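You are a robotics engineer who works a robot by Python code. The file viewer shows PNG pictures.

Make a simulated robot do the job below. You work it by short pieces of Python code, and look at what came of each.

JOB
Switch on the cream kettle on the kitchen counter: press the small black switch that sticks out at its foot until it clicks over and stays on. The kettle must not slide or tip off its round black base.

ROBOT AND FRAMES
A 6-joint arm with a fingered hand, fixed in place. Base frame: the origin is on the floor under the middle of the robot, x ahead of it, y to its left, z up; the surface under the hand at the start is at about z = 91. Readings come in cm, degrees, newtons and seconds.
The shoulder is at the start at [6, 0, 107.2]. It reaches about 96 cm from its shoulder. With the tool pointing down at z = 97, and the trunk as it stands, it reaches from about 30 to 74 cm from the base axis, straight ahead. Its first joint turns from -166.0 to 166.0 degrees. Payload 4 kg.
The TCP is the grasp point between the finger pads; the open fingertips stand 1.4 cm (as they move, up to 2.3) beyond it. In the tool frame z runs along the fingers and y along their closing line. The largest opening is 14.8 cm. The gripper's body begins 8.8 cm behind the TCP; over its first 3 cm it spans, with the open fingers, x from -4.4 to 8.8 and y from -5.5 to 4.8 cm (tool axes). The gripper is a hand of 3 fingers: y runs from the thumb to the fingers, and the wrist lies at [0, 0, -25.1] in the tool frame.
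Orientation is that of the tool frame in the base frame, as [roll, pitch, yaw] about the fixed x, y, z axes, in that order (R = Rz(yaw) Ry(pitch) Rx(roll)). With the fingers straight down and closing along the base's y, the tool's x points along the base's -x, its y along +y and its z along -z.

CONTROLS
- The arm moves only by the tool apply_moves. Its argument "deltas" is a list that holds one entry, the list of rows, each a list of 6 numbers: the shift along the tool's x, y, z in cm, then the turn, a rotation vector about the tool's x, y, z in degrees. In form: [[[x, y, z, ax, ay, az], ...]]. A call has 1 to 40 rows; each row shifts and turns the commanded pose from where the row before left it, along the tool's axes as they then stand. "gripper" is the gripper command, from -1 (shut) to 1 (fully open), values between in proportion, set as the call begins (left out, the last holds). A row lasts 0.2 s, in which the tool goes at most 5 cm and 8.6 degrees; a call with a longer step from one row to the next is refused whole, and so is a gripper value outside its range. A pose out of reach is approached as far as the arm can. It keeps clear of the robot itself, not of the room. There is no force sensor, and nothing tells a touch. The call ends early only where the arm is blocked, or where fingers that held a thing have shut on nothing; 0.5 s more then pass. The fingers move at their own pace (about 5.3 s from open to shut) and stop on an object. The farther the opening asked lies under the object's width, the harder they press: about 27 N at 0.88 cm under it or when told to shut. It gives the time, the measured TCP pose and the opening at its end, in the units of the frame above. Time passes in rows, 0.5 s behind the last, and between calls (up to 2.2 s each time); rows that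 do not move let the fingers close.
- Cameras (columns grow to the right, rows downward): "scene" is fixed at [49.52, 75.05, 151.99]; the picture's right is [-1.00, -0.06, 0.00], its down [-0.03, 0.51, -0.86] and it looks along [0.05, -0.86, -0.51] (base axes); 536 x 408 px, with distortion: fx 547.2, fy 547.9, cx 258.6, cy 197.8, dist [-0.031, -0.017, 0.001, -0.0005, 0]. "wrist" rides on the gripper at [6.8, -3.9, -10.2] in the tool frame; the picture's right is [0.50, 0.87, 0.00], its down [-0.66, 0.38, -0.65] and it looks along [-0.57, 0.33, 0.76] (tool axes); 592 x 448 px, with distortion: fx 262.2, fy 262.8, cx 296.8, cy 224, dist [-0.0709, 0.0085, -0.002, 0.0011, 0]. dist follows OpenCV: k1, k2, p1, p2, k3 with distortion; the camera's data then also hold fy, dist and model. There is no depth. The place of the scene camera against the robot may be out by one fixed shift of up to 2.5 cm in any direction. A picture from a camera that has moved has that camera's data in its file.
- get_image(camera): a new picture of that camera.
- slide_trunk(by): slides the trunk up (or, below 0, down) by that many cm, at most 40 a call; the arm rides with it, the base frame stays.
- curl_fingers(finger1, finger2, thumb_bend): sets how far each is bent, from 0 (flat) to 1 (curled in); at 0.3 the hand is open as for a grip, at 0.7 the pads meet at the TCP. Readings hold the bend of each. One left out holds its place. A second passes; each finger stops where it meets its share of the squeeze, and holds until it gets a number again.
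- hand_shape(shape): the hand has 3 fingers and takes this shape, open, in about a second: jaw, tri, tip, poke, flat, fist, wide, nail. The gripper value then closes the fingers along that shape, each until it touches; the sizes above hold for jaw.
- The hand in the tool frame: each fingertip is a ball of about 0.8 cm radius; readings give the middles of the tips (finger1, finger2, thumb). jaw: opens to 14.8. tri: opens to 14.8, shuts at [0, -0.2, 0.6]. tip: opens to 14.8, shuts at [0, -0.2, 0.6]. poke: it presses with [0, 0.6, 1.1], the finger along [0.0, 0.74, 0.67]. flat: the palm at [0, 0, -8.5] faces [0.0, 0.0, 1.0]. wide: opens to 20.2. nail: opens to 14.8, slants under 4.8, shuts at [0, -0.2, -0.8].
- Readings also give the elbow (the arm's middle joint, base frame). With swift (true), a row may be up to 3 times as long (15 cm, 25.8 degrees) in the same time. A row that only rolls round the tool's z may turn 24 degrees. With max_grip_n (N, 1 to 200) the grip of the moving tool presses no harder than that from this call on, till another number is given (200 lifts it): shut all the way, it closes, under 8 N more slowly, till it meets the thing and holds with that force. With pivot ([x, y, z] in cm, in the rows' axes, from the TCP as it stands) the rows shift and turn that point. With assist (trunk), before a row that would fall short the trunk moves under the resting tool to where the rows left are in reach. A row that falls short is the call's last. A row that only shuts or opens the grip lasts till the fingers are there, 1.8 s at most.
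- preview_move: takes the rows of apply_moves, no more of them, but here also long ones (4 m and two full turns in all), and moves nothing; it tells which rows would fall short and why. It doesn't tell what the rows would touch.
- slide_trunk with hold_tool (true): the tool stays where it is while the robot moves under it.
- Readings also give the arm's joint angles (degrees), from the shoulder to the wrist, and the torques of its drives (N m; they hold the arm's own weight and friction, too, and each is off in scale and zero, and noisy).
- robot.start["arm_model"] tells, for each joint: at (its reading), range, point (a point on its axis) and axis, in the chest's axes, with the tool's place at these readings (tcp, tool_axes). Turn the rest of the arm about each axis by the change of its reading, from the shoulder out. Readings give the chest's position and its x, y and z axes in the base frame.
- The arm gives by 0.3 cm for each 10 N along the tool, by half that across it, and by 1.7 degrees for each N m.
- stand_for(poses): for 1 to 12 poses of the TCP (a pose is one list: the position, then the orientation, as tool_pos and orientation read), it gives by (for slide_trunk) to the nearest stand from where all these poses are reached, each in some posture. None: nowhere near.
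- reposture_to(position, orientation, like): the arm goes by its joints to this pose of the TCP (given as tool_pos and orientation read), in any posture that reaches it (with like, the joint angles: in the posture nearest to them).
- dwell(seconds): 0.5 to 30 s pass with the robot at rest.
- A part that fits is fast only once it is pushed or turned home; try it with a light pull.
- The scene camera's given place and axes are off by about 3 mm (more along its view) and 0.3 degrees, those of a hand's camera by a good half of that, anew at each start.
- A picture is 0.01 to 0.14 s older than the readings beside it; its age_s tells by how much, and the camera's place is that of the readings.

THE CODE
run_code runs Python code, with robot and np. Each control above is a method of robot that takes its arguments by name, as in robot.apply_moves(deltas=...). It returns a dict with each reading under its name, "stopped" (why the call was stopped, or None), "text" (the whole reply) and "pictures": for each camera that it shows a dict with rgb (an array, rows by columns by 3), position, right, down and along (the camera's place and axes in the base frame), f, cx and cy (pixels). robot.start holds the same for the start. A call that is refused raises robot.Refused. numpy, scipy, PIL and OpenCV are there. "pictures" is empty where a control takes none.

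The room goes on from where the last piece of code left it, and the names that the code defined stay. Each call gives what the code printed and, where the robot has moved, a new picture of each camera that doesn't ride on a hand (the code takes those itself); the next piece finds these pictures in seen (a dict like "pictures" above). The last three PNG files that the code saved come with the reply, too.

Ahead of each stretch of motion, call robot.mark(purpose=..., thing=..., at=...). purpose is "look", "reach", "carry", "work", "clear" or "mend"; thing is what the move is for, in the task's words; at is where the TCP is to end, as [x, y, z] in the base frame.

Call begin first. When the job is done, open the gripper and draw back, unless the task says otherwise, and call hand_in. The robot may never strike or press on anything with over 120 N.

Request:
begin()

```text
The code runs in /workdir/runs/start0.
time: 0.0
tool_pos: [34.73, 28.61, 127.51]
orientation: [-180.0, 0.0, 179.9]
width: 14.79
shape: jaw
bend: [0.3, 0.3, 0.3]
fingertips: [[7.03, 4.16, 0.6], [-7.08, 4.12, 0.67], [-0.06, -8.23, 0.57]]
joint angles: [-44.7, 9.0, 0.0, 74.4, -40.4, 119.1, -85.6]
joint torques: [0.25, -10.99, -0.63, -6.03, -0.09, 0.08, 0.03]
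elbow: [12.93, 7.1, 145.53]
trunk travel left (down, up): [-50.3, 8.7]
chest position: [0.04, 0.13, 107.11]
chest axes: [[1.0, -0.0004, 0.0], [0.0004, 1.0, -0.0009], [0.0, 0.0009, 1.0]]
at 0 s; pictures: scene
```

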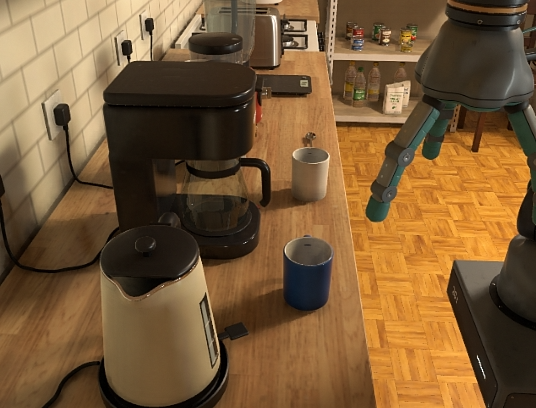

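```python
from PIL import Image
import json
print({k:(v if k not in('pictures',) else list(v.keys())) for k,v in robot.start.items()})
s=robot.get_image(camera='scene'); w=robot.get_image(camera='wrist')
S0=s['pictures']['scene']; W0=w['pictures']['wrist']
for P in (S0,W0): print({k:v for k,v in P.items() if k!='rgb'})
Image.fromarray(S0['rgb']).resize((1608,1224),Image.LANCZOS).save('s0.png')
Image.fromarray(W0['rgb']).resize((1480,1120),Image.LANCZOS).save('w0.png')
Image.fromarray(S0['rgb'][280:408,170:300]).resize((1040,1024),Image.BICUBIC).save('s0c.png')
```

```text
{'stopped': None, 'text': 'time: 0.0\ntool_pos: [34.73, 28.61, 127.51]\norientation: [-180.0, 0.0, 179.9]\nwidth: 14.79\nshape: jaw\nbend: [0.3, 0.3, 0.3]\nfingertips: [[7.03, 4.16, 0.6], [-7.08, 4.12, 0.67], [-0.06, -8.23, 0.57]]\njoint angles: [-44.7, 9.0, 0.0, 74.4, -40.4, 119.1, -85.6]\njoint torques: [0.25, -10.99, -0.63, -6.03, -0.09, 0.08, 0.03]\nelbow: [12.93, 7.1, 145.53]\ntrunk travel left (down, up): [-50.3, 8.7]\nchest position: [0.04, 0.13, 107.11]\nchest axes: [[1.0, -0.0004, 0.0], [0.0004, 1.0, -0.0009], [0.0, 0.0009, 1.0]]', 'time': 0.0, 'tool_pos': [34.73, 28.61, 127.51], 'orientation': [-180.0, 0.0, 179.9], 'width': 14.79, 'shape': 'jaw', 'bend': [0.3, 0.3, 0.3], 'fingertips': [[7.03, 4.16, 0.6], [-7.08, 4.12, 0.67], [-0.06, -8.23, 0.57]], 'joint angles': [-44.7, 9.0, 0.0, 74.4, -40.4, 119.1, -85.6], 'joint torques': [0.25, -10.99, -0.63, -6.03, -0.09, 0.08, 0.03], 'elbow': [12.93, 7.1, 145.53], 'trunk travel left (down, up)': [-50.3, 8.7], 'chest position': [0.04, 0.13, 107.11], 'chest axes': [[1.0, -0.0004, 0.0], [0.0004, 1.0, -0.0009], [0.0, 0.0009, 1.0]], 'pictures': ['scene', 'wrist'], 'arm_model': {'at': [-44.74, 9.02, 0.0, 74.38, -40.38, 119.12, -85.61], 'range': [[-164.0, 164.0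], [-84.0, 118.0], [0.0, 0.0], [2.0, 147.0], [-164.0, 164.0], [-164.0, 164.0], [-172.0, 172.0]], 'point': [[6.0, -0.08, -16.55], [6.0, -0.09, 0.05], [7.31, 1.19, 11.67], [13.01, 6.81, 38.2], [19.75, 13.48, 43.09], [34.71, 28.31, 45.54], [34.71, 28.32, 38.54]], 'axis': [[0.0, 0.0009, -1.0], [-0.7039, 0.7103, 0.0006], [0.0, 0.0, 0.0], [-0.7039, 0.7103, 0.0006], [0.7056, 0.6991, 0.1156], [-0.0656, 0.8641, -0.499], [-0.0001, 0.0014, -1.0]], 'slides': [False, False, False, False, False, False, False], 'tcp': [34.71, 28.35, 20.47], 'tool_axes': [[-1.0, 0.0008, 0.0001], [0.0008, 1.0, 0.0014], [-0.0001, 0.0014, -1.0]]}}
{'position': array([ 49.52,  75.05, 151.99]), 'right': array([-0.998 , -0.0638,  0.    ]), 'down': array([-0.0328,  0.5127, -0.8579]), 'along': array([ 0.0548, -0.8562, -0.5138]), 'f': 547.2, 'cx': 258.6, 'cy': 197.8, 'fy': 547.9, 'dist': array([-0.031 , -0.017 ,  0.001 , -0.0005,  0.    ]), 'model': 'radial', 'age_s': 0.092}
{'position': array([ 27.84,  24.61, 137.75]), 'right': array([-0.4995,  0.8662, -0.0011]), 'down': array([0.6551, 0.3786, 0.6538]), 'along': array([ 0.5668,  0.3259, -0.7566]), 'f': 262.2, 'cx': 296.8, 'cy': 224.0, 'fy': 262.8, 'dist': array([-0.0709,  0.0085, -0.002 ,  0.0011,  0.    ]), 'model': 'radial', 'age_s': 0.027}
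at 0 s; pictures: s0.png, w0.png, s0c.png
```

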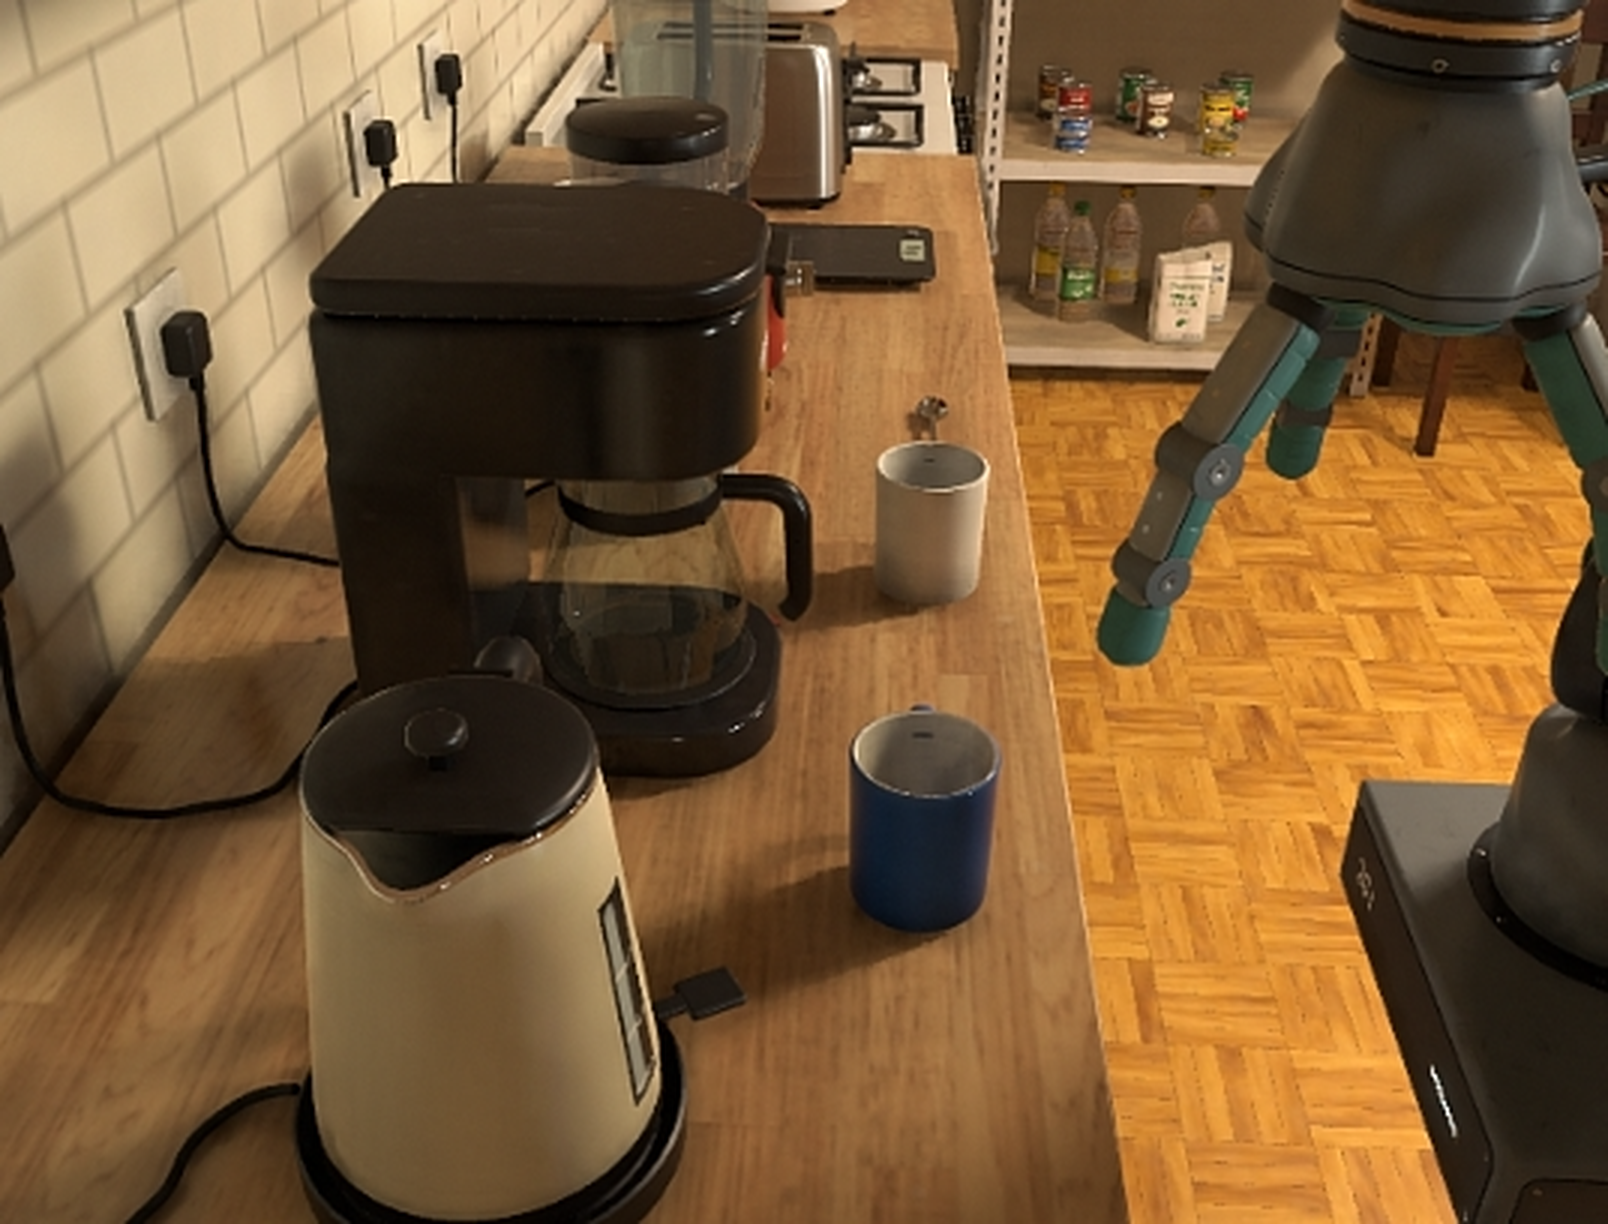

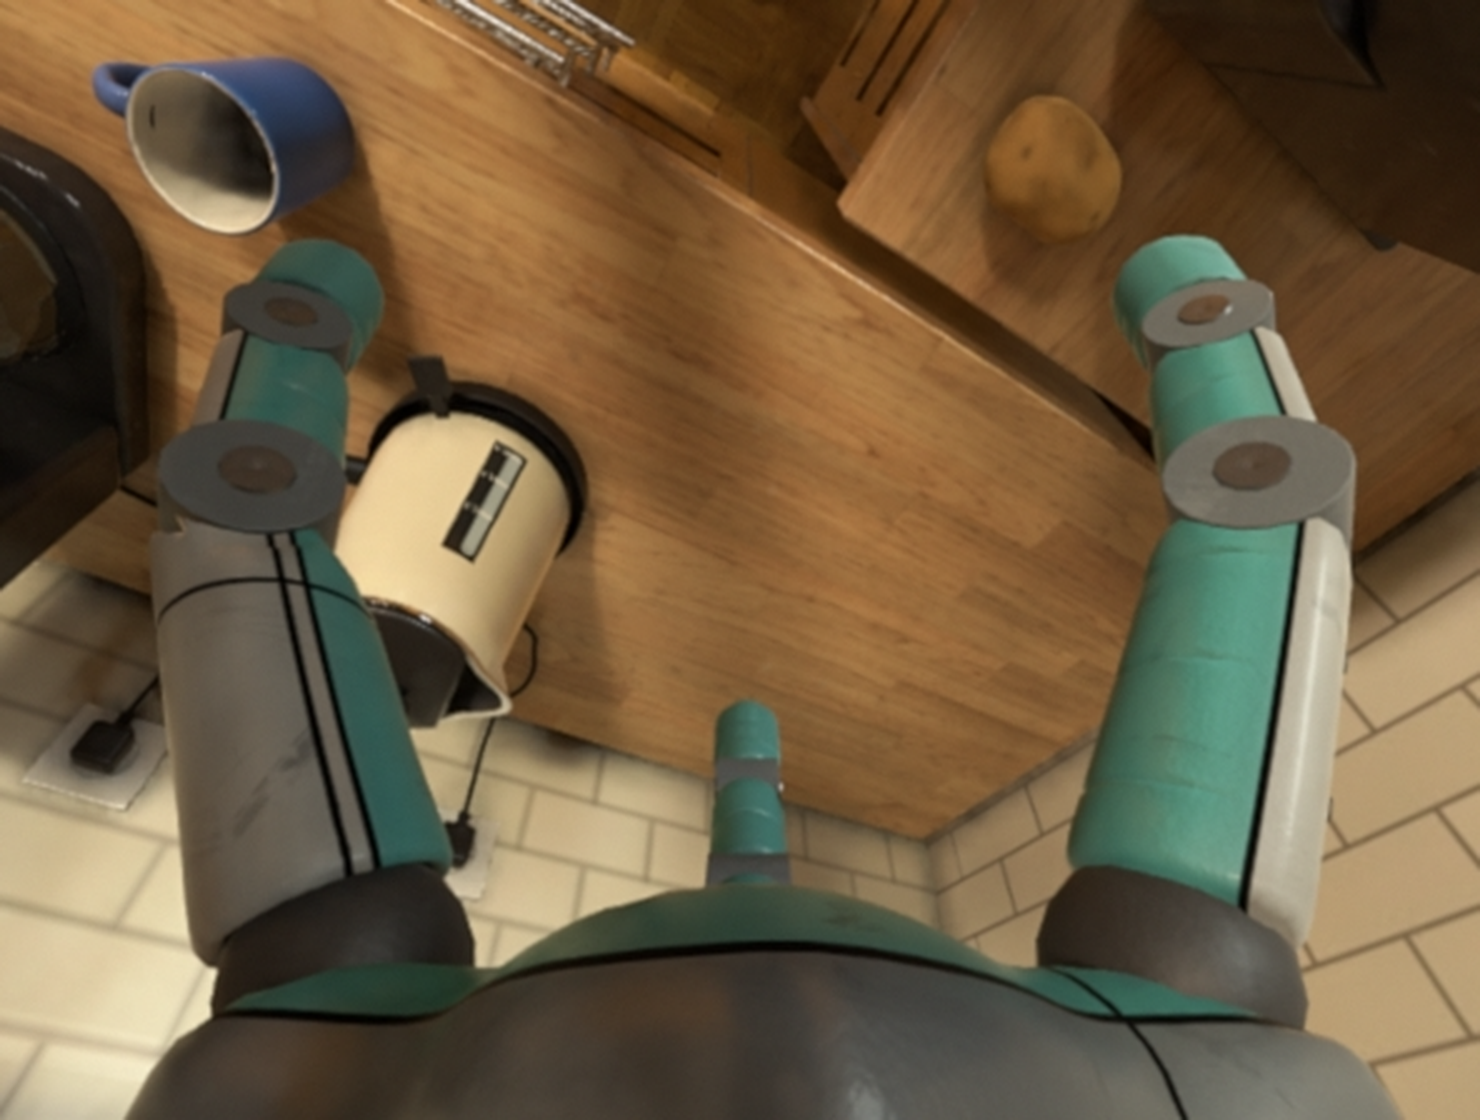

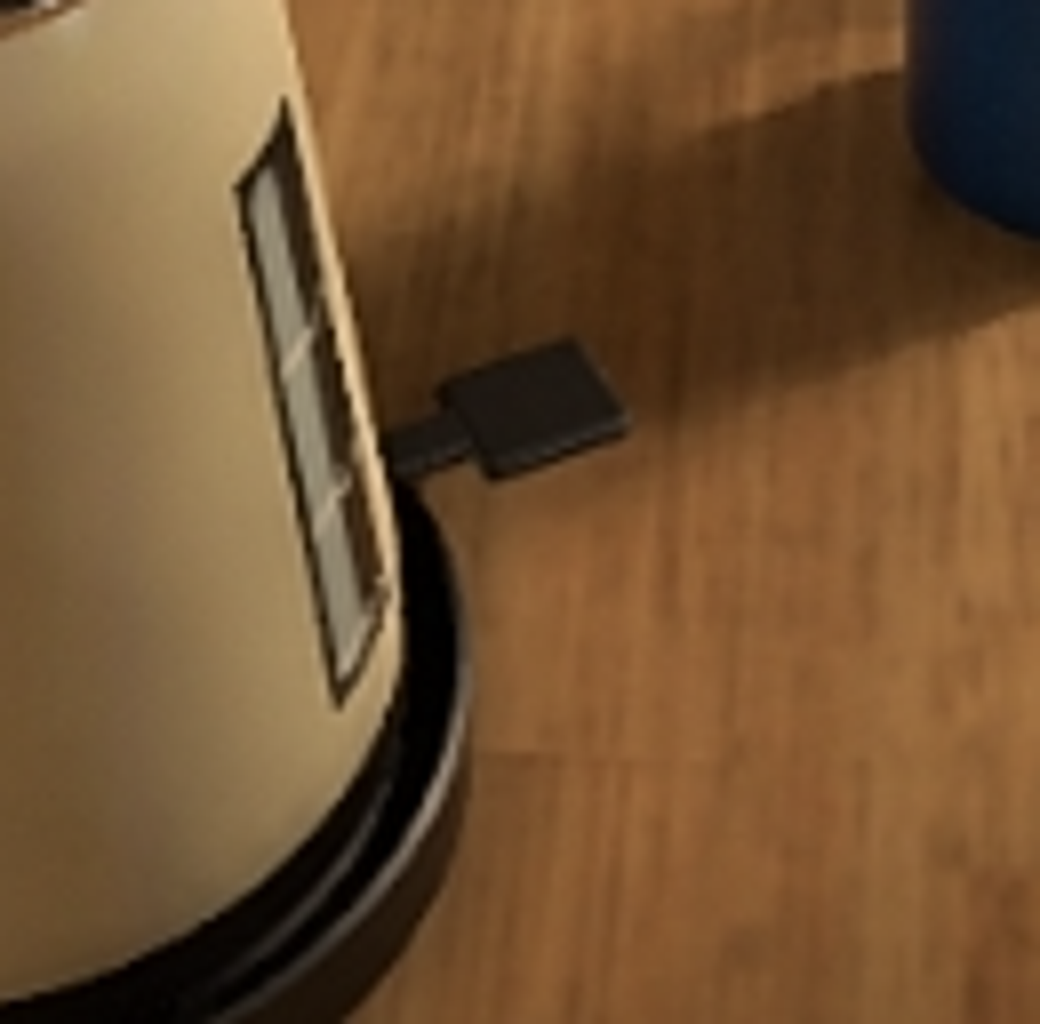

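```python
import cv2
from scipy.spatial.transform import Rotation as Rot
from PIL import ImageDraw
def Km(P): return np.array([[P['f'],0,P['cx']],[0,P['fy'],P['cy']],[0,0,1.]])
def Rc(P): return np.array([P['right'],P['down'],P['along']])
def ray(P,uv):
    n=cv2.undistortPoints(np.array([[uv]],float),Km(P),np.array(P['dist']))[0,0]
    d=Rc(P).T@np.array([n[0],n[1],1]); return d/np.linalg.norm(d)
def proj(P,X,sh=np.zeros(3)):
    X=np.atleast_2d(np.array(X,float))
    c=(X-P['position']-sh)@Rc(P).T
    return cv2.projectPoints(c,np.zeros(3),np.zeros(3),Km(P),np.array(P['dist']))[0][:,0]
def onz(P,uv,z,sh=np.zeros(3)):
    d=ray(P,uv); o=P['position']+sh; return o+d*(z-o[2])/d[2]
def tri(obs):
    A=np.zeros((3,3));b=np.zeros(3)
    for o,d in obs:
        M=np.eye(3)-np.outer(d,d);A+=M;b+=M@o
    X=np.linalg.solve(A,b)
    return X,[np.linalg.norm(np.cross(X-o,d)) for o,d in obs]
def Rt(r): return Rot.from_euler('xyz',r['orientation'],degrees=True).as_matrix()
def tips(r): return np.array(r['tool_pos'])+np.array(r['fingertips'])@Rt(r).T
def crop(P,box,k,name,pts=(),gain=1.0):
    x0,y0,x1,y1=box
    a=P['rgb'][y0:y1,x0:x1].astype(float)
    a=255*(a/255)**(1/gain)
    im=Image.fromarray(a.clip(0,255).astype(np.uint8)).resize(((x1-x0)*k,(y1-y0)*k),Image.BICUBIC)
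    d=ImageDraw.Draw(im)
    for p in pts:
        u=(p[0]+.5-x0)*k;v=(p[1]+.5-y0)*k
        r=(p[2]*k if len(p)>2 else 3)
        d.ellipse([u-r,v-r,u+r,v+r],outline='red')
    im.save(name)
T=tips(robot.start);print(T)
pp=proj(S0,T);print(pp)
rr=[0.8*547/((t-S0['position'])@S0['along']) for t in T]
crop(S0,(350,100,470,240),8,'a.png',[(*p,r) for p,r in zip(pp,rr)],1.3)
crop(W0,(140,125,240,205),12,'b.png',gain=1.6)
pw=proj(W0,T);print(pw)
crop(W0,(0,0,592,448),2,'c.png',pw)
print(tri([(S0['position'],ray(S0,(236.3,330))),(W0['position'],ray(W0,(171.5,150)))]))
```

```text
[[ 27.70727127  32.78226332 126.91      ]
 [ 41.81717997  32.7176368  126.84      ]
 [ 34.77563586  20.37990782 126.94      ]]
[[535.41010863 204.29924565]
 [375.01091994 199.22797741]
 [427.08724968 141.72789168]]
[[464.72201477 127.84066466]
 [297.55821151 294.64100944]
 [129.80986307 126.56505054]]
(array([56.94587354, 15.05343254, 93.07334755]), [np.float64(0.35748593041753035), np.float64(0.3574859304175246)])
at 0 s; pictures: a.png, b.png, c.png
```

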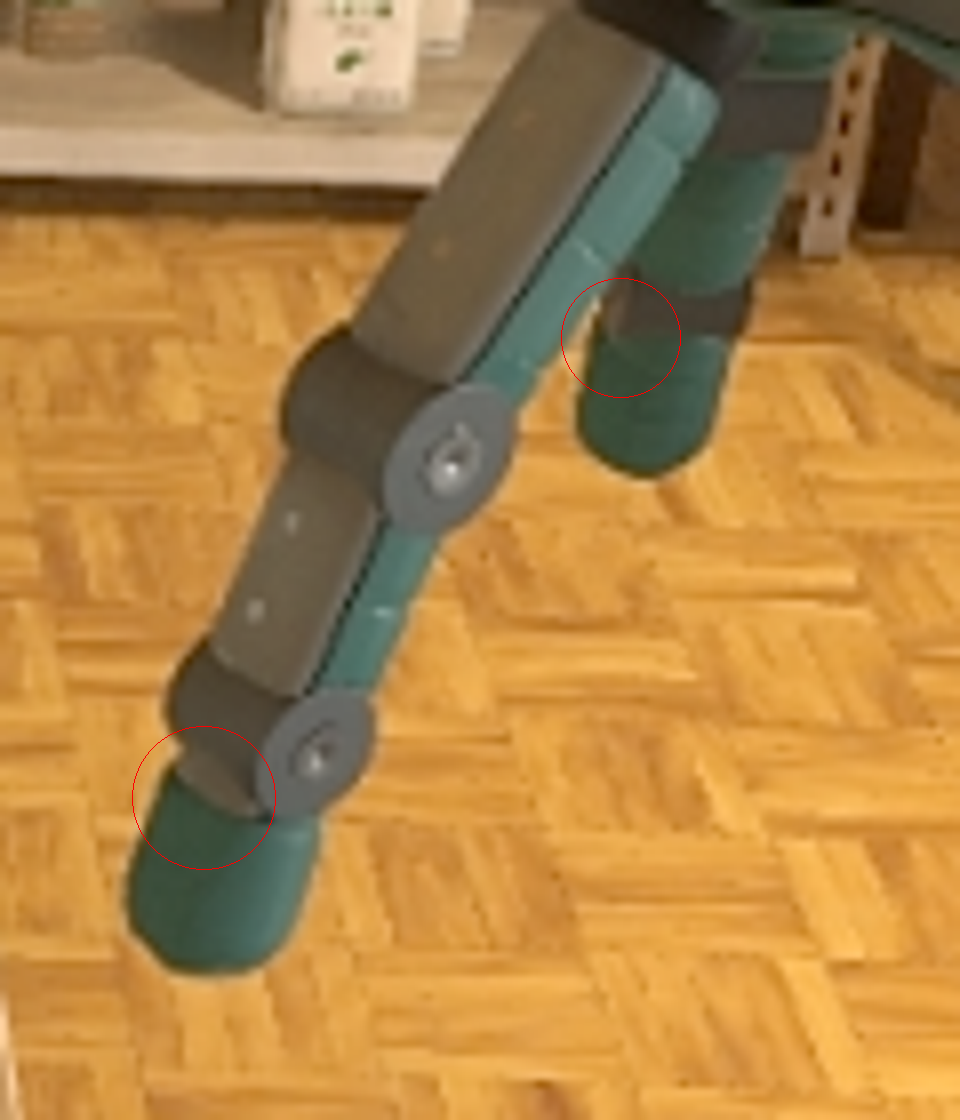

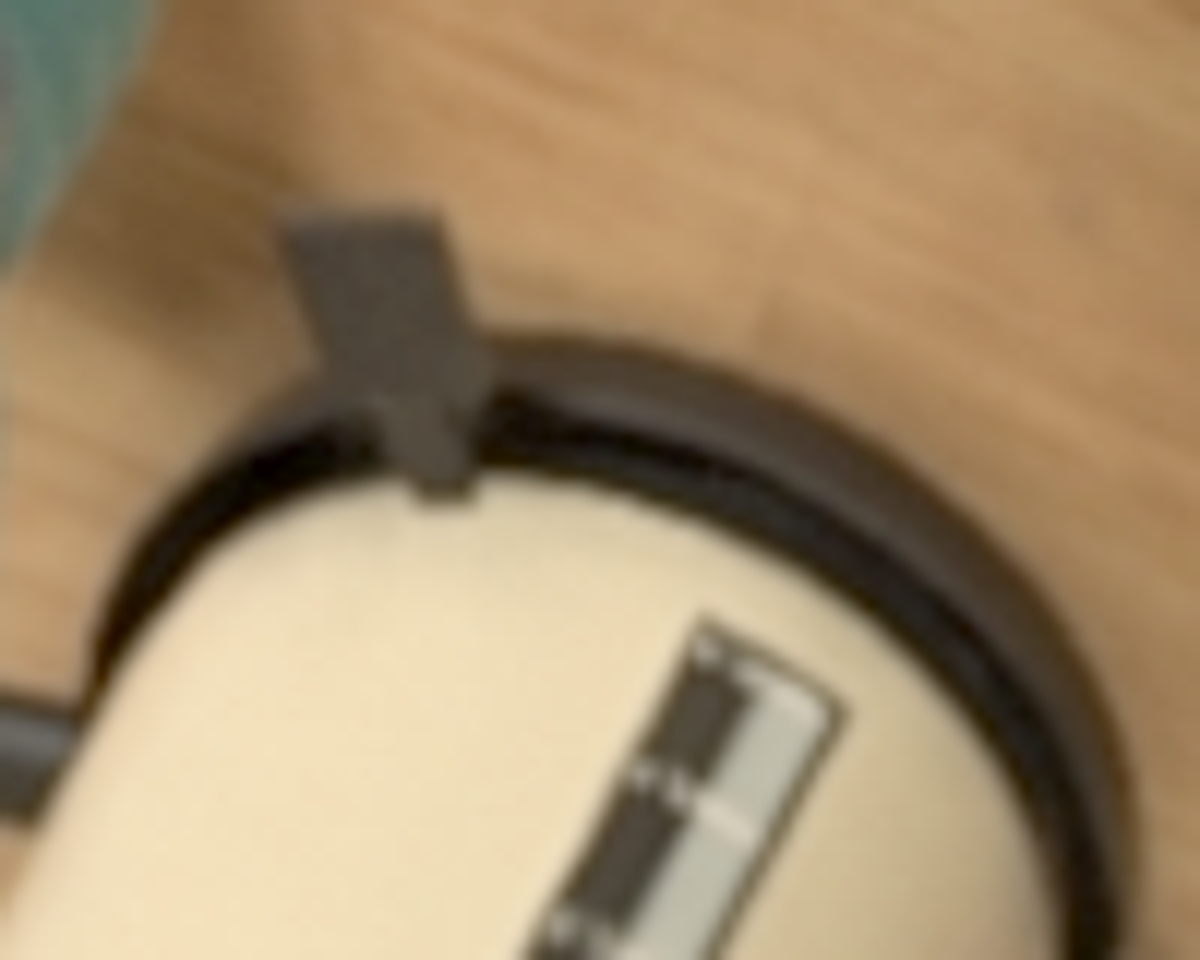

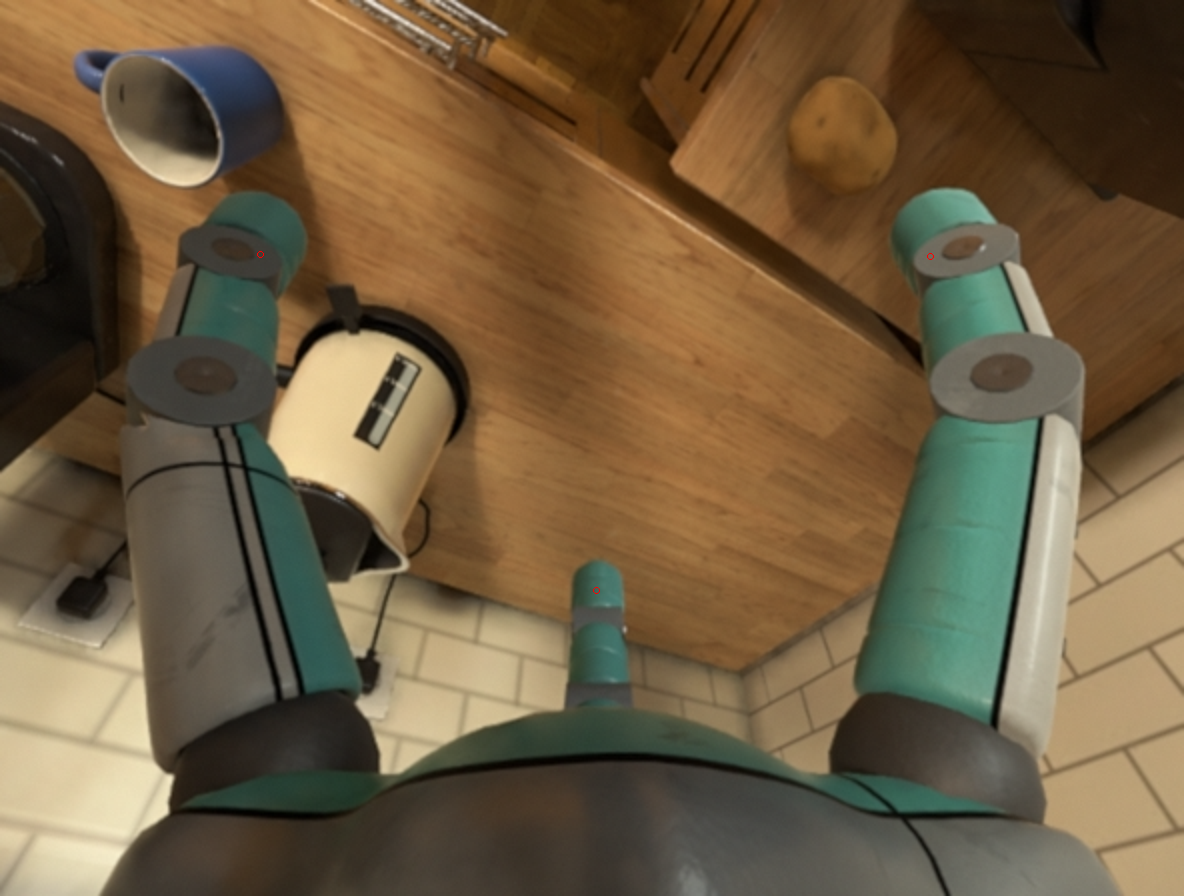

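```python
from scipy.optimize import least_squares
sc=lambda u,v:(170+u/8-.5,280+v/8-.5)
wb=lambda u,v:(140+u/12-.5,125+v/12-.5)
w25=lambda u,v:(u/2.5-.5,v/2.5-.5)
s3=lambda u,v:(u/3-.5,v/3-.5)
pairs={'out-':(sc(575,338),wb(281,230)),'out+':(sc(632,412),wb(442,218)),'in+':(sc(490,465),wb(497,385)),'in-':(sc(437,388),wb(335,400)),
'wbf':(sc(388,600),wb(703,615)),'wbn':(sc(338,708),wb(850,708)),'wtf':(sc(285,97),w25(443,545)),'wtn':(sc(234,187),w25(474,562)),'mugmark':(s3(922,735),w25(153,116))}
def res(sh):
    r=[]
    for k,(a,b) in pairs.items():
        d1=ray(S0,a);d2=ray(W0,b);n=np.cross(d1,d2);n/=np.linalg.norm(n)
        r.append((S0['position']+sh-W0['position'])@n/0.25)
    r+=list((proj(S0,T[1],sh)[0]-(376.7,210.0))/1.5)+list((proj(S0,T[2],sh)[0]-(430.3,150.2))/1.5)
    r+=list(sh/1.5)
    return r
o=least_squares(res,np.zeros(3));sh=o.x;print(sh,np.round(o.fun,2)); print(np.sqrt(np.diag(np.linalg.inv(o.jac.T@o.jac))))
for k,(a,b) in pairs.items():
    print(k,*[np.round(x,2) for x in tri([(S0['position']+sh,ray(S0,a)),(W0['position'],ray(W0,b))])])
# counter edge
for uv in [(1120,1200),(1060,750),(1010,380)]: print('edge s',onz(S0,s3(*uv),91,sh))
for uv in [(400,5),(740,200),(1130,455)]: print('edge w',onz(W0,w25(*uv),91))
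```

```text
[ 0.03127605 -1.09559304  0.35193045] [-0.11  0.75  1.12 -0.24 -0.29  0.06  0.49  0.6   0.45 -0.19 -0.6  -0.91
 -0.73  0.02 -0.73  0.23]
[0.21203075 0.87846405 0.48984111]
out- [56.02 13.47 94.33] [0.01 0.01]
out+ [54.71 15.52 94.43] [0.09 0.09]
in+ [57.15 16.87 94.23] [0.14 0.14]
in- [58.48 14.8  94.21] [0.03 0.03]
wbf [58.56 21.01 95.3 ] [0.04 0.04]
wbn [59.04 23.55 95.37] [0.01 0.01]
wtf [ 59.71  21.05 106.41] [0.06 0.06]
wtn [ 60.19  23.15 106.36] [0.08 0.08]
mugmark [46.21 -1.19 98.38] [0.06 0.06]
edge s [37.23118053 23.78306511 91.        ]
edge s [ 37.1357394  -10.48479035  91.        ]
edge s [ 36.92685433 -68.52790844  91.        ]
edge w [36.68059463  7.12045887 91.        ]
edge w [36.2795639  29.15794652 91.        ]
edge w [36.31433474 67.13642883 91.        ]
at 0 s; pictures: none, as the robot has not moved
```

```python
def fitcirc(obs,x0):
    def f(p):
        return [np.linalg.norm(onz(P,uv,p[2],s_)[:2]-p[:2])-p[3] for P,s_,uv in obs]
    o=least_squares(f,x0);return np.round(o.x,2),np.round(o.fun,2)
Z=np.zeros(3)
print('mug rim',fitcirc([(S0,sh,s3(*p)) for p in [(851,752),(925,710),(1001,755),(925,798),(872,785),(980,785)]]+[(W0,Z,w25(*p)) for p in [(128,115),(175,65),(250,115),(279,185),(235,234),(160,195)]],[46,2,100,4]))
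print('kettle rim',fitcirc([(S0,sh,s3(*p)) for p in [(299,775),(604,760),(560,828),(325,720),(450,680),(560,700)]]+[(W0,Z,w25(*p)) for p in [(370,598),(410,606),(445,630)]],[66,20,112,6]))
print('kettle foot',fitcirc([(S0,sh,s3(*p)) for p in [(660,1070),(640,1140),(560,1205),(480,1219),(380,1195),(320,1130)]]+[(W0,Z,wb(*p)) for p in [(200,565),(330,482),(560,478),(780,555),(980,740),(1055,920)]],[66,20,94,7.5]))
def rows_to(p0,R0,way,step=3.0,ang=6.0,n=None):
    pass
def deltas(poses,p0,R0):
    out=[]
    for p,R in poses:
        out.append([*(R0.T@(p-p0)),*Rot.from_matrix(R0.T@R).as_rotvec(degrees=True)]);p0,R0=p,R
    return [[[float(x) for x in r] for r in out]]
p0=np.array(robot.start['tool_pos']);R0=Rt(robot.start)
Rd=np.diag([-1.,1,-1])
for yaw in (-30,0,45,90,118):
  for tilt in (25,):
    R=Rot.from_euler('y',-tilt,degrees=True).as_matrix()@Rot.from_euler('z',yaw,degrees=True).as_matrix()@Rd
    r=robot.preview_move(deltas=deltas([(np.array([55,15,101.]),R),(np.array([56.3,15,94.]),R)],p0,R0))
    print(yaw,tilt,R[:,2].round(2),r['text'])
```

```text
mug rim (array([46.21,  2.42, 99.86,  3.95]), array([ 0.  ,  0.05,  0.14, -0.02,  0.14, -0.05, -0.11,  0.08, -0.15,
       -0.01, -0.02, -0.05]))
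kettle rim (array([ 66.54,  20.51, 111.59,   6.37]), array([-0.29,  0.01,  0.12,  0.33, -0.01, -0.15, -0.12,  0.23, -0.12]))
kettle foot (array([66.29, 20.59, 93.32,  7.98]), array([-0.2 , -0.03,  0.13, -0.1 , -0.22,  0.12, -0.02,  0.1 , -0.01,
        0.05,  0.02,  0.16]))
-30 25 [ 0.42  0.   -0.91] every row is in reach
fingertips at the last pose, as now bent (base frame): [[52.8, 22.0, 91.8], [64.0, 14.9, 97.0], [52.8, 7.8, 91.8]]
0 25 [ 0.42  0.   -0.91] every row is in reach
fingertips at the last pose, as now bent (base frame): [[50.1, 19.0, 90.5], [63.0, 19.0, 96.5], [56.5, 6.7, 93.5]]
45 25 [ 0.42  0.   -0.91] every row is in reach
fingertips at the last pose, as now bent (base frame): [[49.4, 12.8, 90.2], [58.4, 22.8, 94.4], [61.8, 9.1, 95.9]]
90 25 [ 0.42  0.   -0.91] every row is in reach
fingertips at the last pose, as now bent (base frame): [[52.8, 7.8, 91.8], [52.8, 22.0, 91.8], [64.0, 14.9, 97.0]]
118 25 [ 0.42  0.   -0.91] every row is in reach
fingertips at the last pose, as now bent (base frame): [[56.3, 6.7, 93.4], [50.2, 19.2, 90.6], [63.1, 18.7, 96.6]]
at 0 s; pictures: scene
```

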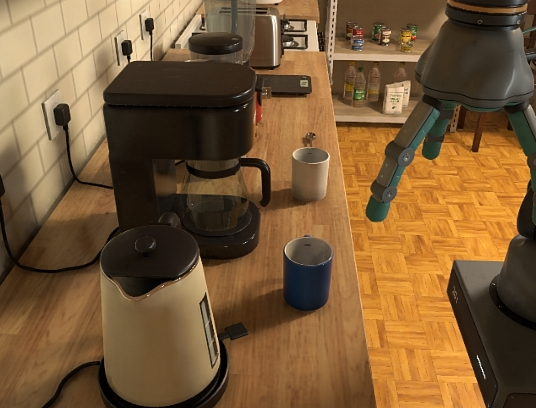

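```python
robot.mark(purpose='reach',thing='small black switch of the cream kettle',at=[56,15,99.5])
r=robot.hand_shape(shape='poke');print(r['text'])
S1=robot.get_image(camera='scene')['pictures']['scene'];w=robot.get_image(camera='wrist');W1=w['pictures']['wrist'];print(w['text'])
crop(S1,(340,0,536,240),5,'a.png',gain=1.3);crop(W1,(0,0,592,448),2,'b.png')
```

```text
time: 1.6
tool_pos: [34.72, 28.63, 127.54]
orientation: [-179.9, 0.0, -180.0]
width: 0.0
shape: poke
bend: [0.78, 0.78, 0.92]
fingertips: [[1.44, 0.89, -3.07], [-1.36, 0.72, -3.03], [0.0, 0.06, 0.59]]
joint angles: [-44.8, 9.1, 0.0, 74.3, -40.5, 119.3, -85.7]
joint torques: [0.21, -11.05, -0.64, -6.02, -0.05, 0.07, 0.07]
elbow: [13.26, 6.72, 145.45]
trunk travel left (down, up): [-50.3, 8.7]
chest position: [0.04, 0.12, 107.11]
chest axes: [[1.0, 0.0, 0.0], [0.0, 1.0, -0.0009], [0.0, 0.0009, 1.0]]
taken
at 2 s; pictures: scene, a.png, b.png
```

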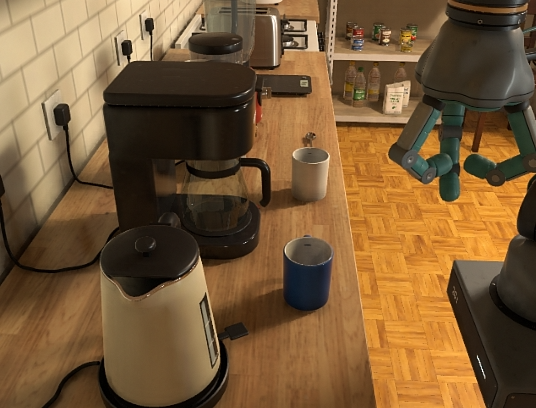

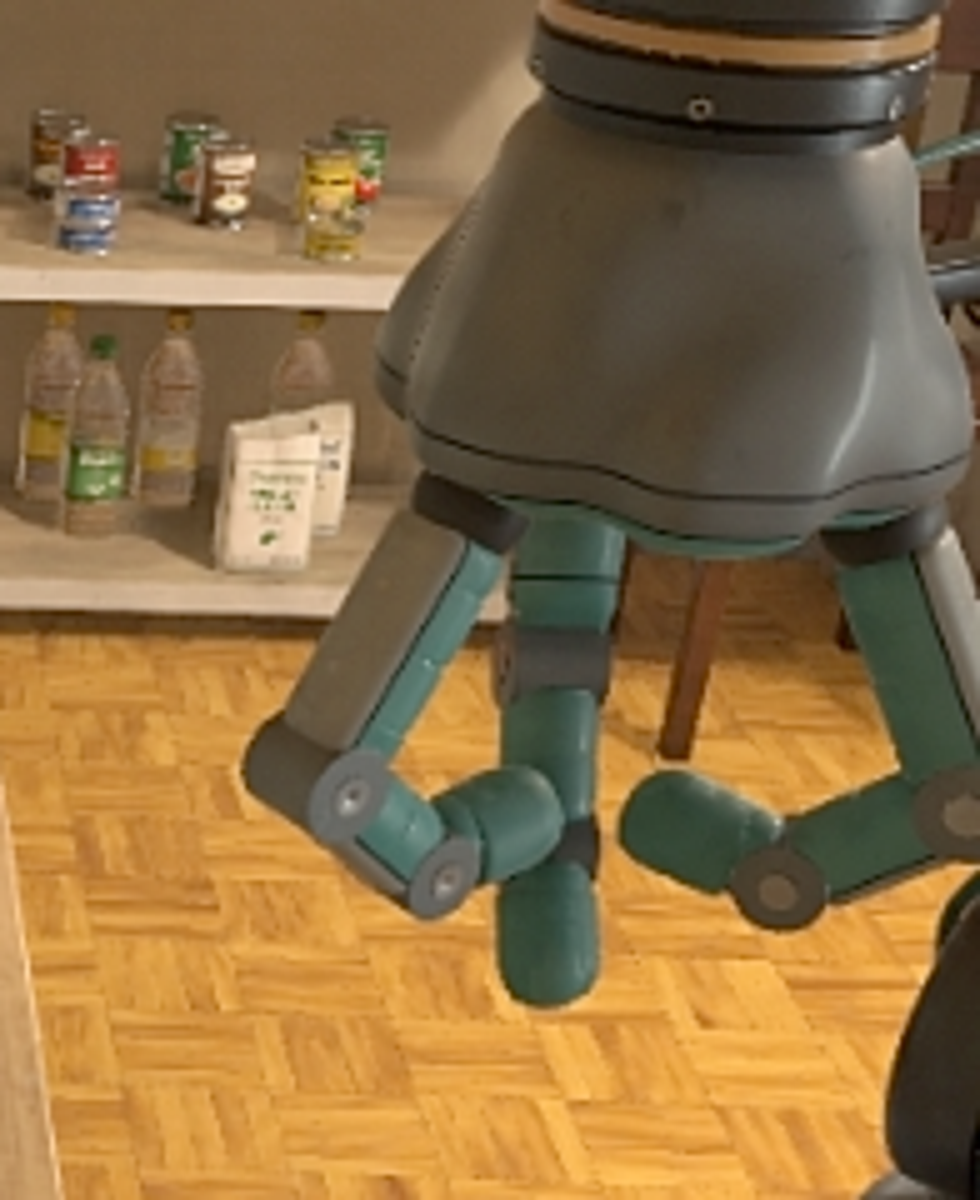

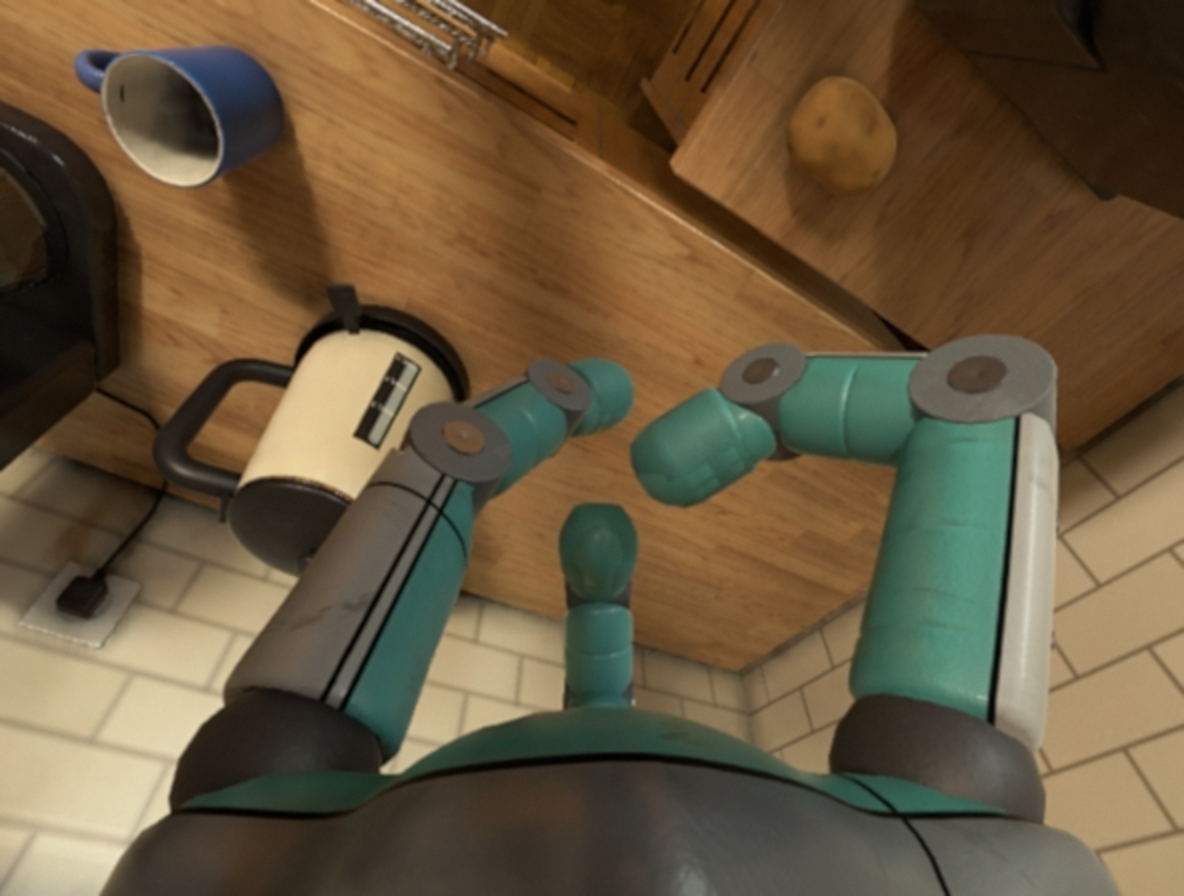

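```python
p0=np.array(r['tool_pos']);R0=Rt(r);r1=r
Rg=Rot.from_euler('y',-30,degrees=True).as_matrix()@Rot.from_euler('z',95,degrees=True).as_matrix()@Rd
tipT=np.array([0,0.06,0.59])
pg=np.array([56.2,15.0,98.2])-Rg@tipT
balls=[((0,.06,.59),.9),((0,-1.5,-.9),1),((0,-3.4,-3.6),1.3),((5.7,3.3,-3.5),1.4),((-5.7,3.3,-3.5),1.4),((3,1.8,-2),1.1),((-3,1.8,-2),1.1),((0,0,-10.5),5.5),((0,0,-16),4.5),((0,0,-22),5),((6.8,-3.9,-10.8),2.8)]
def clear(p,R):
    ck=cm=cc=99
    for b,rad in balls:
        X=p+R@np.array(b)
        z=min(X[2],113);rk=7.9-(z-93.3)*0.083
        ck=min(ck,np.hypot(max(np.hypot(X[0]-66.4,X[1]-20.5)-rk,0),X[2]-z)-rad)
        cm=min(cm,np.hypot(max(np.hypot(X[0]-46.2,X[1]-2.4)-4.1,0),max(X[2]-100,0))-rad)
        cc=min(cc,X[2]-91-rad)
    return np.round([ck,cm,cc],1)
N=20
rv=Rot.from_matrix(R0.T@Rg).as_rotvec()
c=pg+np.array([-3.5,0,11])
poses=[]
for i in range(1,N+1):
    t=i/N;s_=t*t*(3-2*t);t2=min(1,t/0.95);a=t2*t2*(3-2*t2)
    poses.append(((1-s_)**2*p0+2*s_*(1-s_)*c+s_*s_*pg,R0@Rot.from_rotvec(rv*a).as_matrix()))
D=deltas(poses,p0,R0)
for (p,R),d in zip(poses,D[0]):print(p.round(1),clear(p,R),round(np.linalg.norm(d[:3]),1),round(np.linalg.norm(d[3:]),1))
print(clear(pg-[0,0,4.8],Rg))
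print(robot.preview_move(deltas=D)['text'])
```

```text
[ 35.   28.4 127.3] [26.8 35.2 34.8] 0.4 0.8
[ 35.7  27.9 126.5] [25.9 34.1 34.1] 1.2 2.3
[ 36.8  27.  125.4] [24.4 32.5 32.9] 1.8 3.5
[ 38.3  25.9 123.9] [22.5 30.3 31.4] 2.3 4.7
[ 39.9  24.7 122.1] [20.4 27.9 29.7] 2.7 5.6
[ 41.7  23.4 120.2] [18.1 25.3 27.7] 3.0 6.4
[ 43.6  22.  118. ] [15.8 22.6 25.6] 3.1 7.0
[ 45.4  20.7 115.9] [13.6 20.  23.4] 3.2 7.4
[ 47.2  19.5 113.6] [11.4 17.5 21.1] 3.1 7.7
[ 48.9  18.4 111.4] [ 9.3 15.4 19. ] 3.0 7.8
[ 50.4  17.5 109.3] [ 7.6 12.5 16.9] 2.8 7.7
[ 51.7  16.7 107.3] [ 6.3  9.8 14.9] 2.5 7.4
[ 52.9  16.1 105.5] [ 5.3  7.5 13. ] 2.2 7.0
[ 53.8  15.6 103.8] [ 4.4  5.7 11.4] 2.0 6.4
[ 54.5  15.3 102.3] [3.7 4.4 9.9] 1.7 5.6
[ 55.1  15.2 101.1] [3.2 3.6 8.7] 1.4 4.7
[ 55.5  15.1 100.1] [2.8 3.2 7.7] 1.1 3.5
[55.7 15.  99.4] [2.5 3.2 6.9] 0.8 2.3
[55.9 15.  98.9] [2.4 3.2 6.5] 0.5 0.8
[56.  15.  98.7] [2.3 3.2 6.3] 0.2 0.0
[1.9 3.2 1.5]
every row is in reach
fingertips at the last pose, as now bent (base frame): [[53.8, 13.3, 100.9], [53.6, 16.3, 100.9], [56.1, 14.9, 98.2]]
at 2 s; pictures: scene
```

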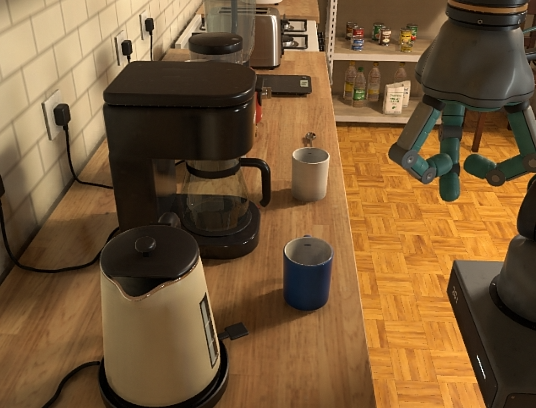

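```python
robot.mark(purpose='reach',thing='small black switch of the cream kettle',at=[float(x) for x in pg])
r=robot.apply_moves(deltas=D);print(r['text']);r2=r
S2=robot.get_image(camera='scene')['pictures']['scene'];W2=robot.get_image(camera='wrist')['pictures']['wrist']
PC=np.array([[56.02,13.47,94.33],[54.71,15.52,94.43],[57.15,16.87,94.23],[58.48,14.8,94.21]])
print(tips(r))
crop(S2,(180,260,310,390),8,'a.png',[*proj(S2,tips(r),sh)],gain=1.4);crop(W2,(0,0,592,448),2,'b.png',[*proj(W2,PC),*proj(W2,tips(r))],gain=1.3)
```

```text
time: 6.7
tool_pos: [55.95, 15.05, 98.56]
orientation: [-150.2, -2.5, -85.8]
width: 0.0
shape: poke
bend: [0.78, 0.78, 0.9]
fingertips: [[1.57, 1.05, -3.28], [-1.59, 0.9, -3.21], [-0.06, 0.02, 0.68]]
joint angles: [-21.8, 21.2, 0.0, 119.8, -49.6, 17.6, -126.1]
joint torques: [0.35, -14.23, -0.59, -4.67, -0.13, -0.05, -0.01]
elbow: [22.56, 6.6, 142.34]
joints allow a turn about the tool's z of: [300.0, -50.0]
trunk travel left (down, up): [-50.3, 8.7]
chest position: [0.07, 0.11, 107.11]
chest axes: [[1.0, 0.0, -0.0003], [0.0, 1.0, -0.0007], [0.0003, 0.0007, 1.0]]
[[ 53.52304504  13.40071028 100.95071811]
 [ 53.45629853  16.56190579 100.82667022]
 [ 56.26725276  15.10715891  97.95793394]]
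at 7 s; pictures: scene, a.png, b.png
```

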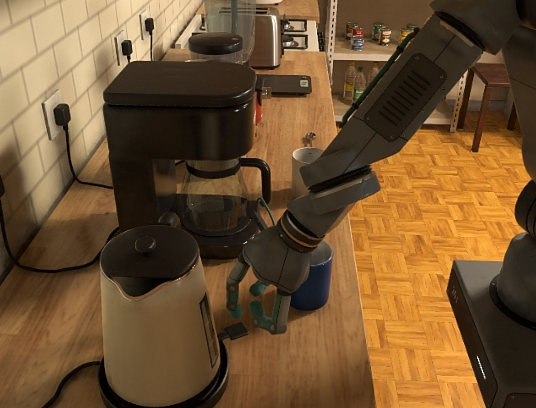

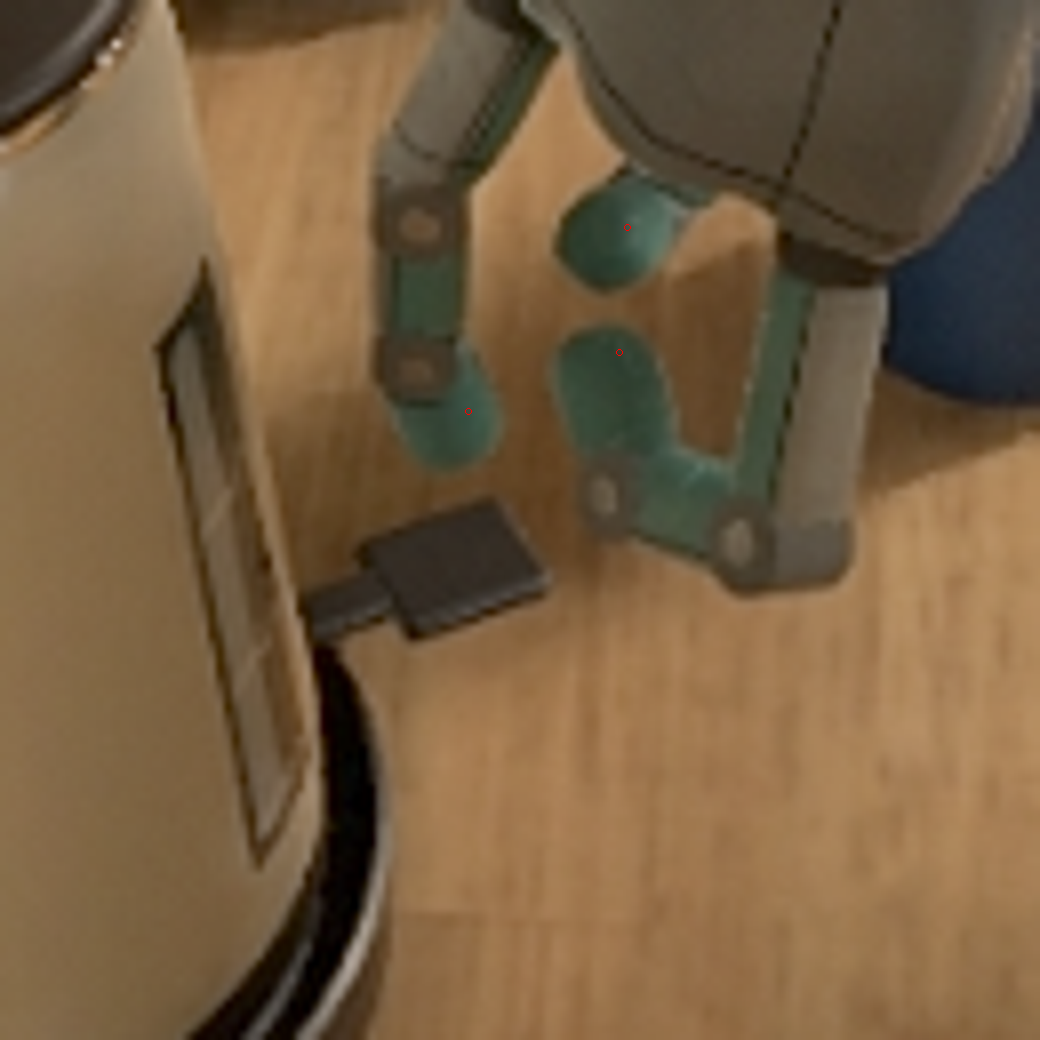

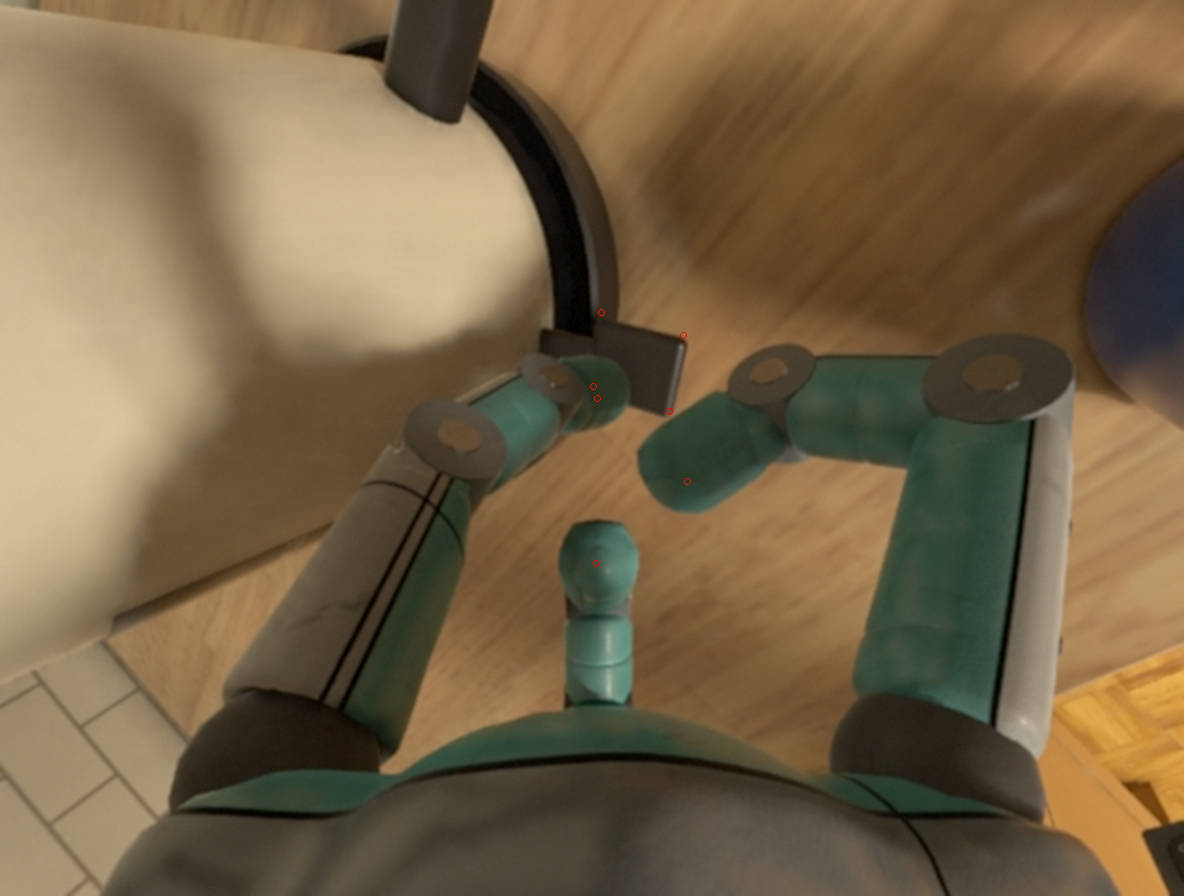

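```python
w2=lambda u,v:(u/2-.5,v/2-.5)
sa=lambda u,v:(180+u/8-.5,260+v/8-.5)
T2=tips(r2)
o=least_squares(lambda s:list((proj(S2,T2,s)-np.array([sa(612,235),sa(607,368),sa(450,420)])).ravel())+list((s-sh)/1.0),sh);sh2=o.x;print(sh2)
for k,uv in {'out-':(684,343),'out+':(667,415),'in-':(596,320)}.items():
    a,b=pairs[k]
    print(k,tri([(S0['position']+sh2,ray(S0,a)),(W2['position'],ray(W2,w2(*uv)))]),tri([(W0['position'],ray(W0,b)),(W2['position'],ray(W2,w2(*uv)))]))
print('root',tri([(W0['position'],ray(W0,wb(418,505))),(W2['position'],ray(W2,w2(540,331)))]))
crop(W2,(250,130,370,230),10,'b.png',gain=1.6)
# counter height: match of wood grain between the two wrist pictures
g=lambda P:cv2.cvtColor(P['rgb'],cv2.COLOR_RGB2GRAY).astype(np.float32)
def ortho(P,z,xs,ys,s=Z):
    X,Y=np.meshgrid(xs,ys);uv=proj(P,np.c_[X.ravel(),Y.ravel(),np.full(X.size,z)],s).reshape(*X.shape,2).astype(np.float32)
    a=np.log(cv2.remap(g(P),uv[...,0],uv[...,1],cv2.INTER_LINEAR)+1);return cv2.GaussianBlur(a,(0,0),1.5)-cv2.GaussianBlur(a,(0,0),5)
xs=np.arange(47,54,.1);ys=np.arange(22,34,.1)
print('base rim', [onz(W2,w2(*p),91).round(1) for p in [(620,280),(605,200),(560,120)]],[onz(W0,wb(*p),91).round(1) for p in [(560,335),(800,385),(1000,540),(250,420)]])
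```

```text
[-0.22064903 -1.34408017  0.39143418]
out- (array([55.77821615, 13.50795438, 94.6356254 ]), [np.float64(0.05215976451654021), np.float64(0.05215976451653372)]) (array([55.84107277, 13.52774424, 94.61197992]), [np.float64(0.01249687108690656), np.float64(0.012496871086898067)])
out+ (array([54.59656199, 15.48862588, 94.76942764]), [np.float64(0.09623051315751399), np.float64(0.09623051315750877)]) (array([54.65632012, 15.60783364, 94.42866978]), [np.float64(0.05266074747064155), np.float64(0.05266074747064596)])
in- (array([58.25375411, 14.93113791, 94.62645507]), [np.float64(0.1095978296880269), np.float64(0.10959782968801371)]) (array([58.31330692, 14.89647077, 94.59269109]), [np.float64(0.07297292293121309), np.float64(0.0729729229312289)])
root (array([59.51250976, 16.48424273, 94.65506174]), [np.float64(0.1366170973087202), np.float64(0.1366170973087296)])
base rim [array([59.4, 14.6, 91. ]), array([61.7, 12.9, 91. ]), array([64.7, 11.9, 91. ])] [array([57.8, 17.1, 91. ]), array([56.7, 20.8, 91. ]), array([57.8, 24.6, 91. ]), array([61.8, 12.9, 91. ])]
at 7 s; pictures: b.png
```

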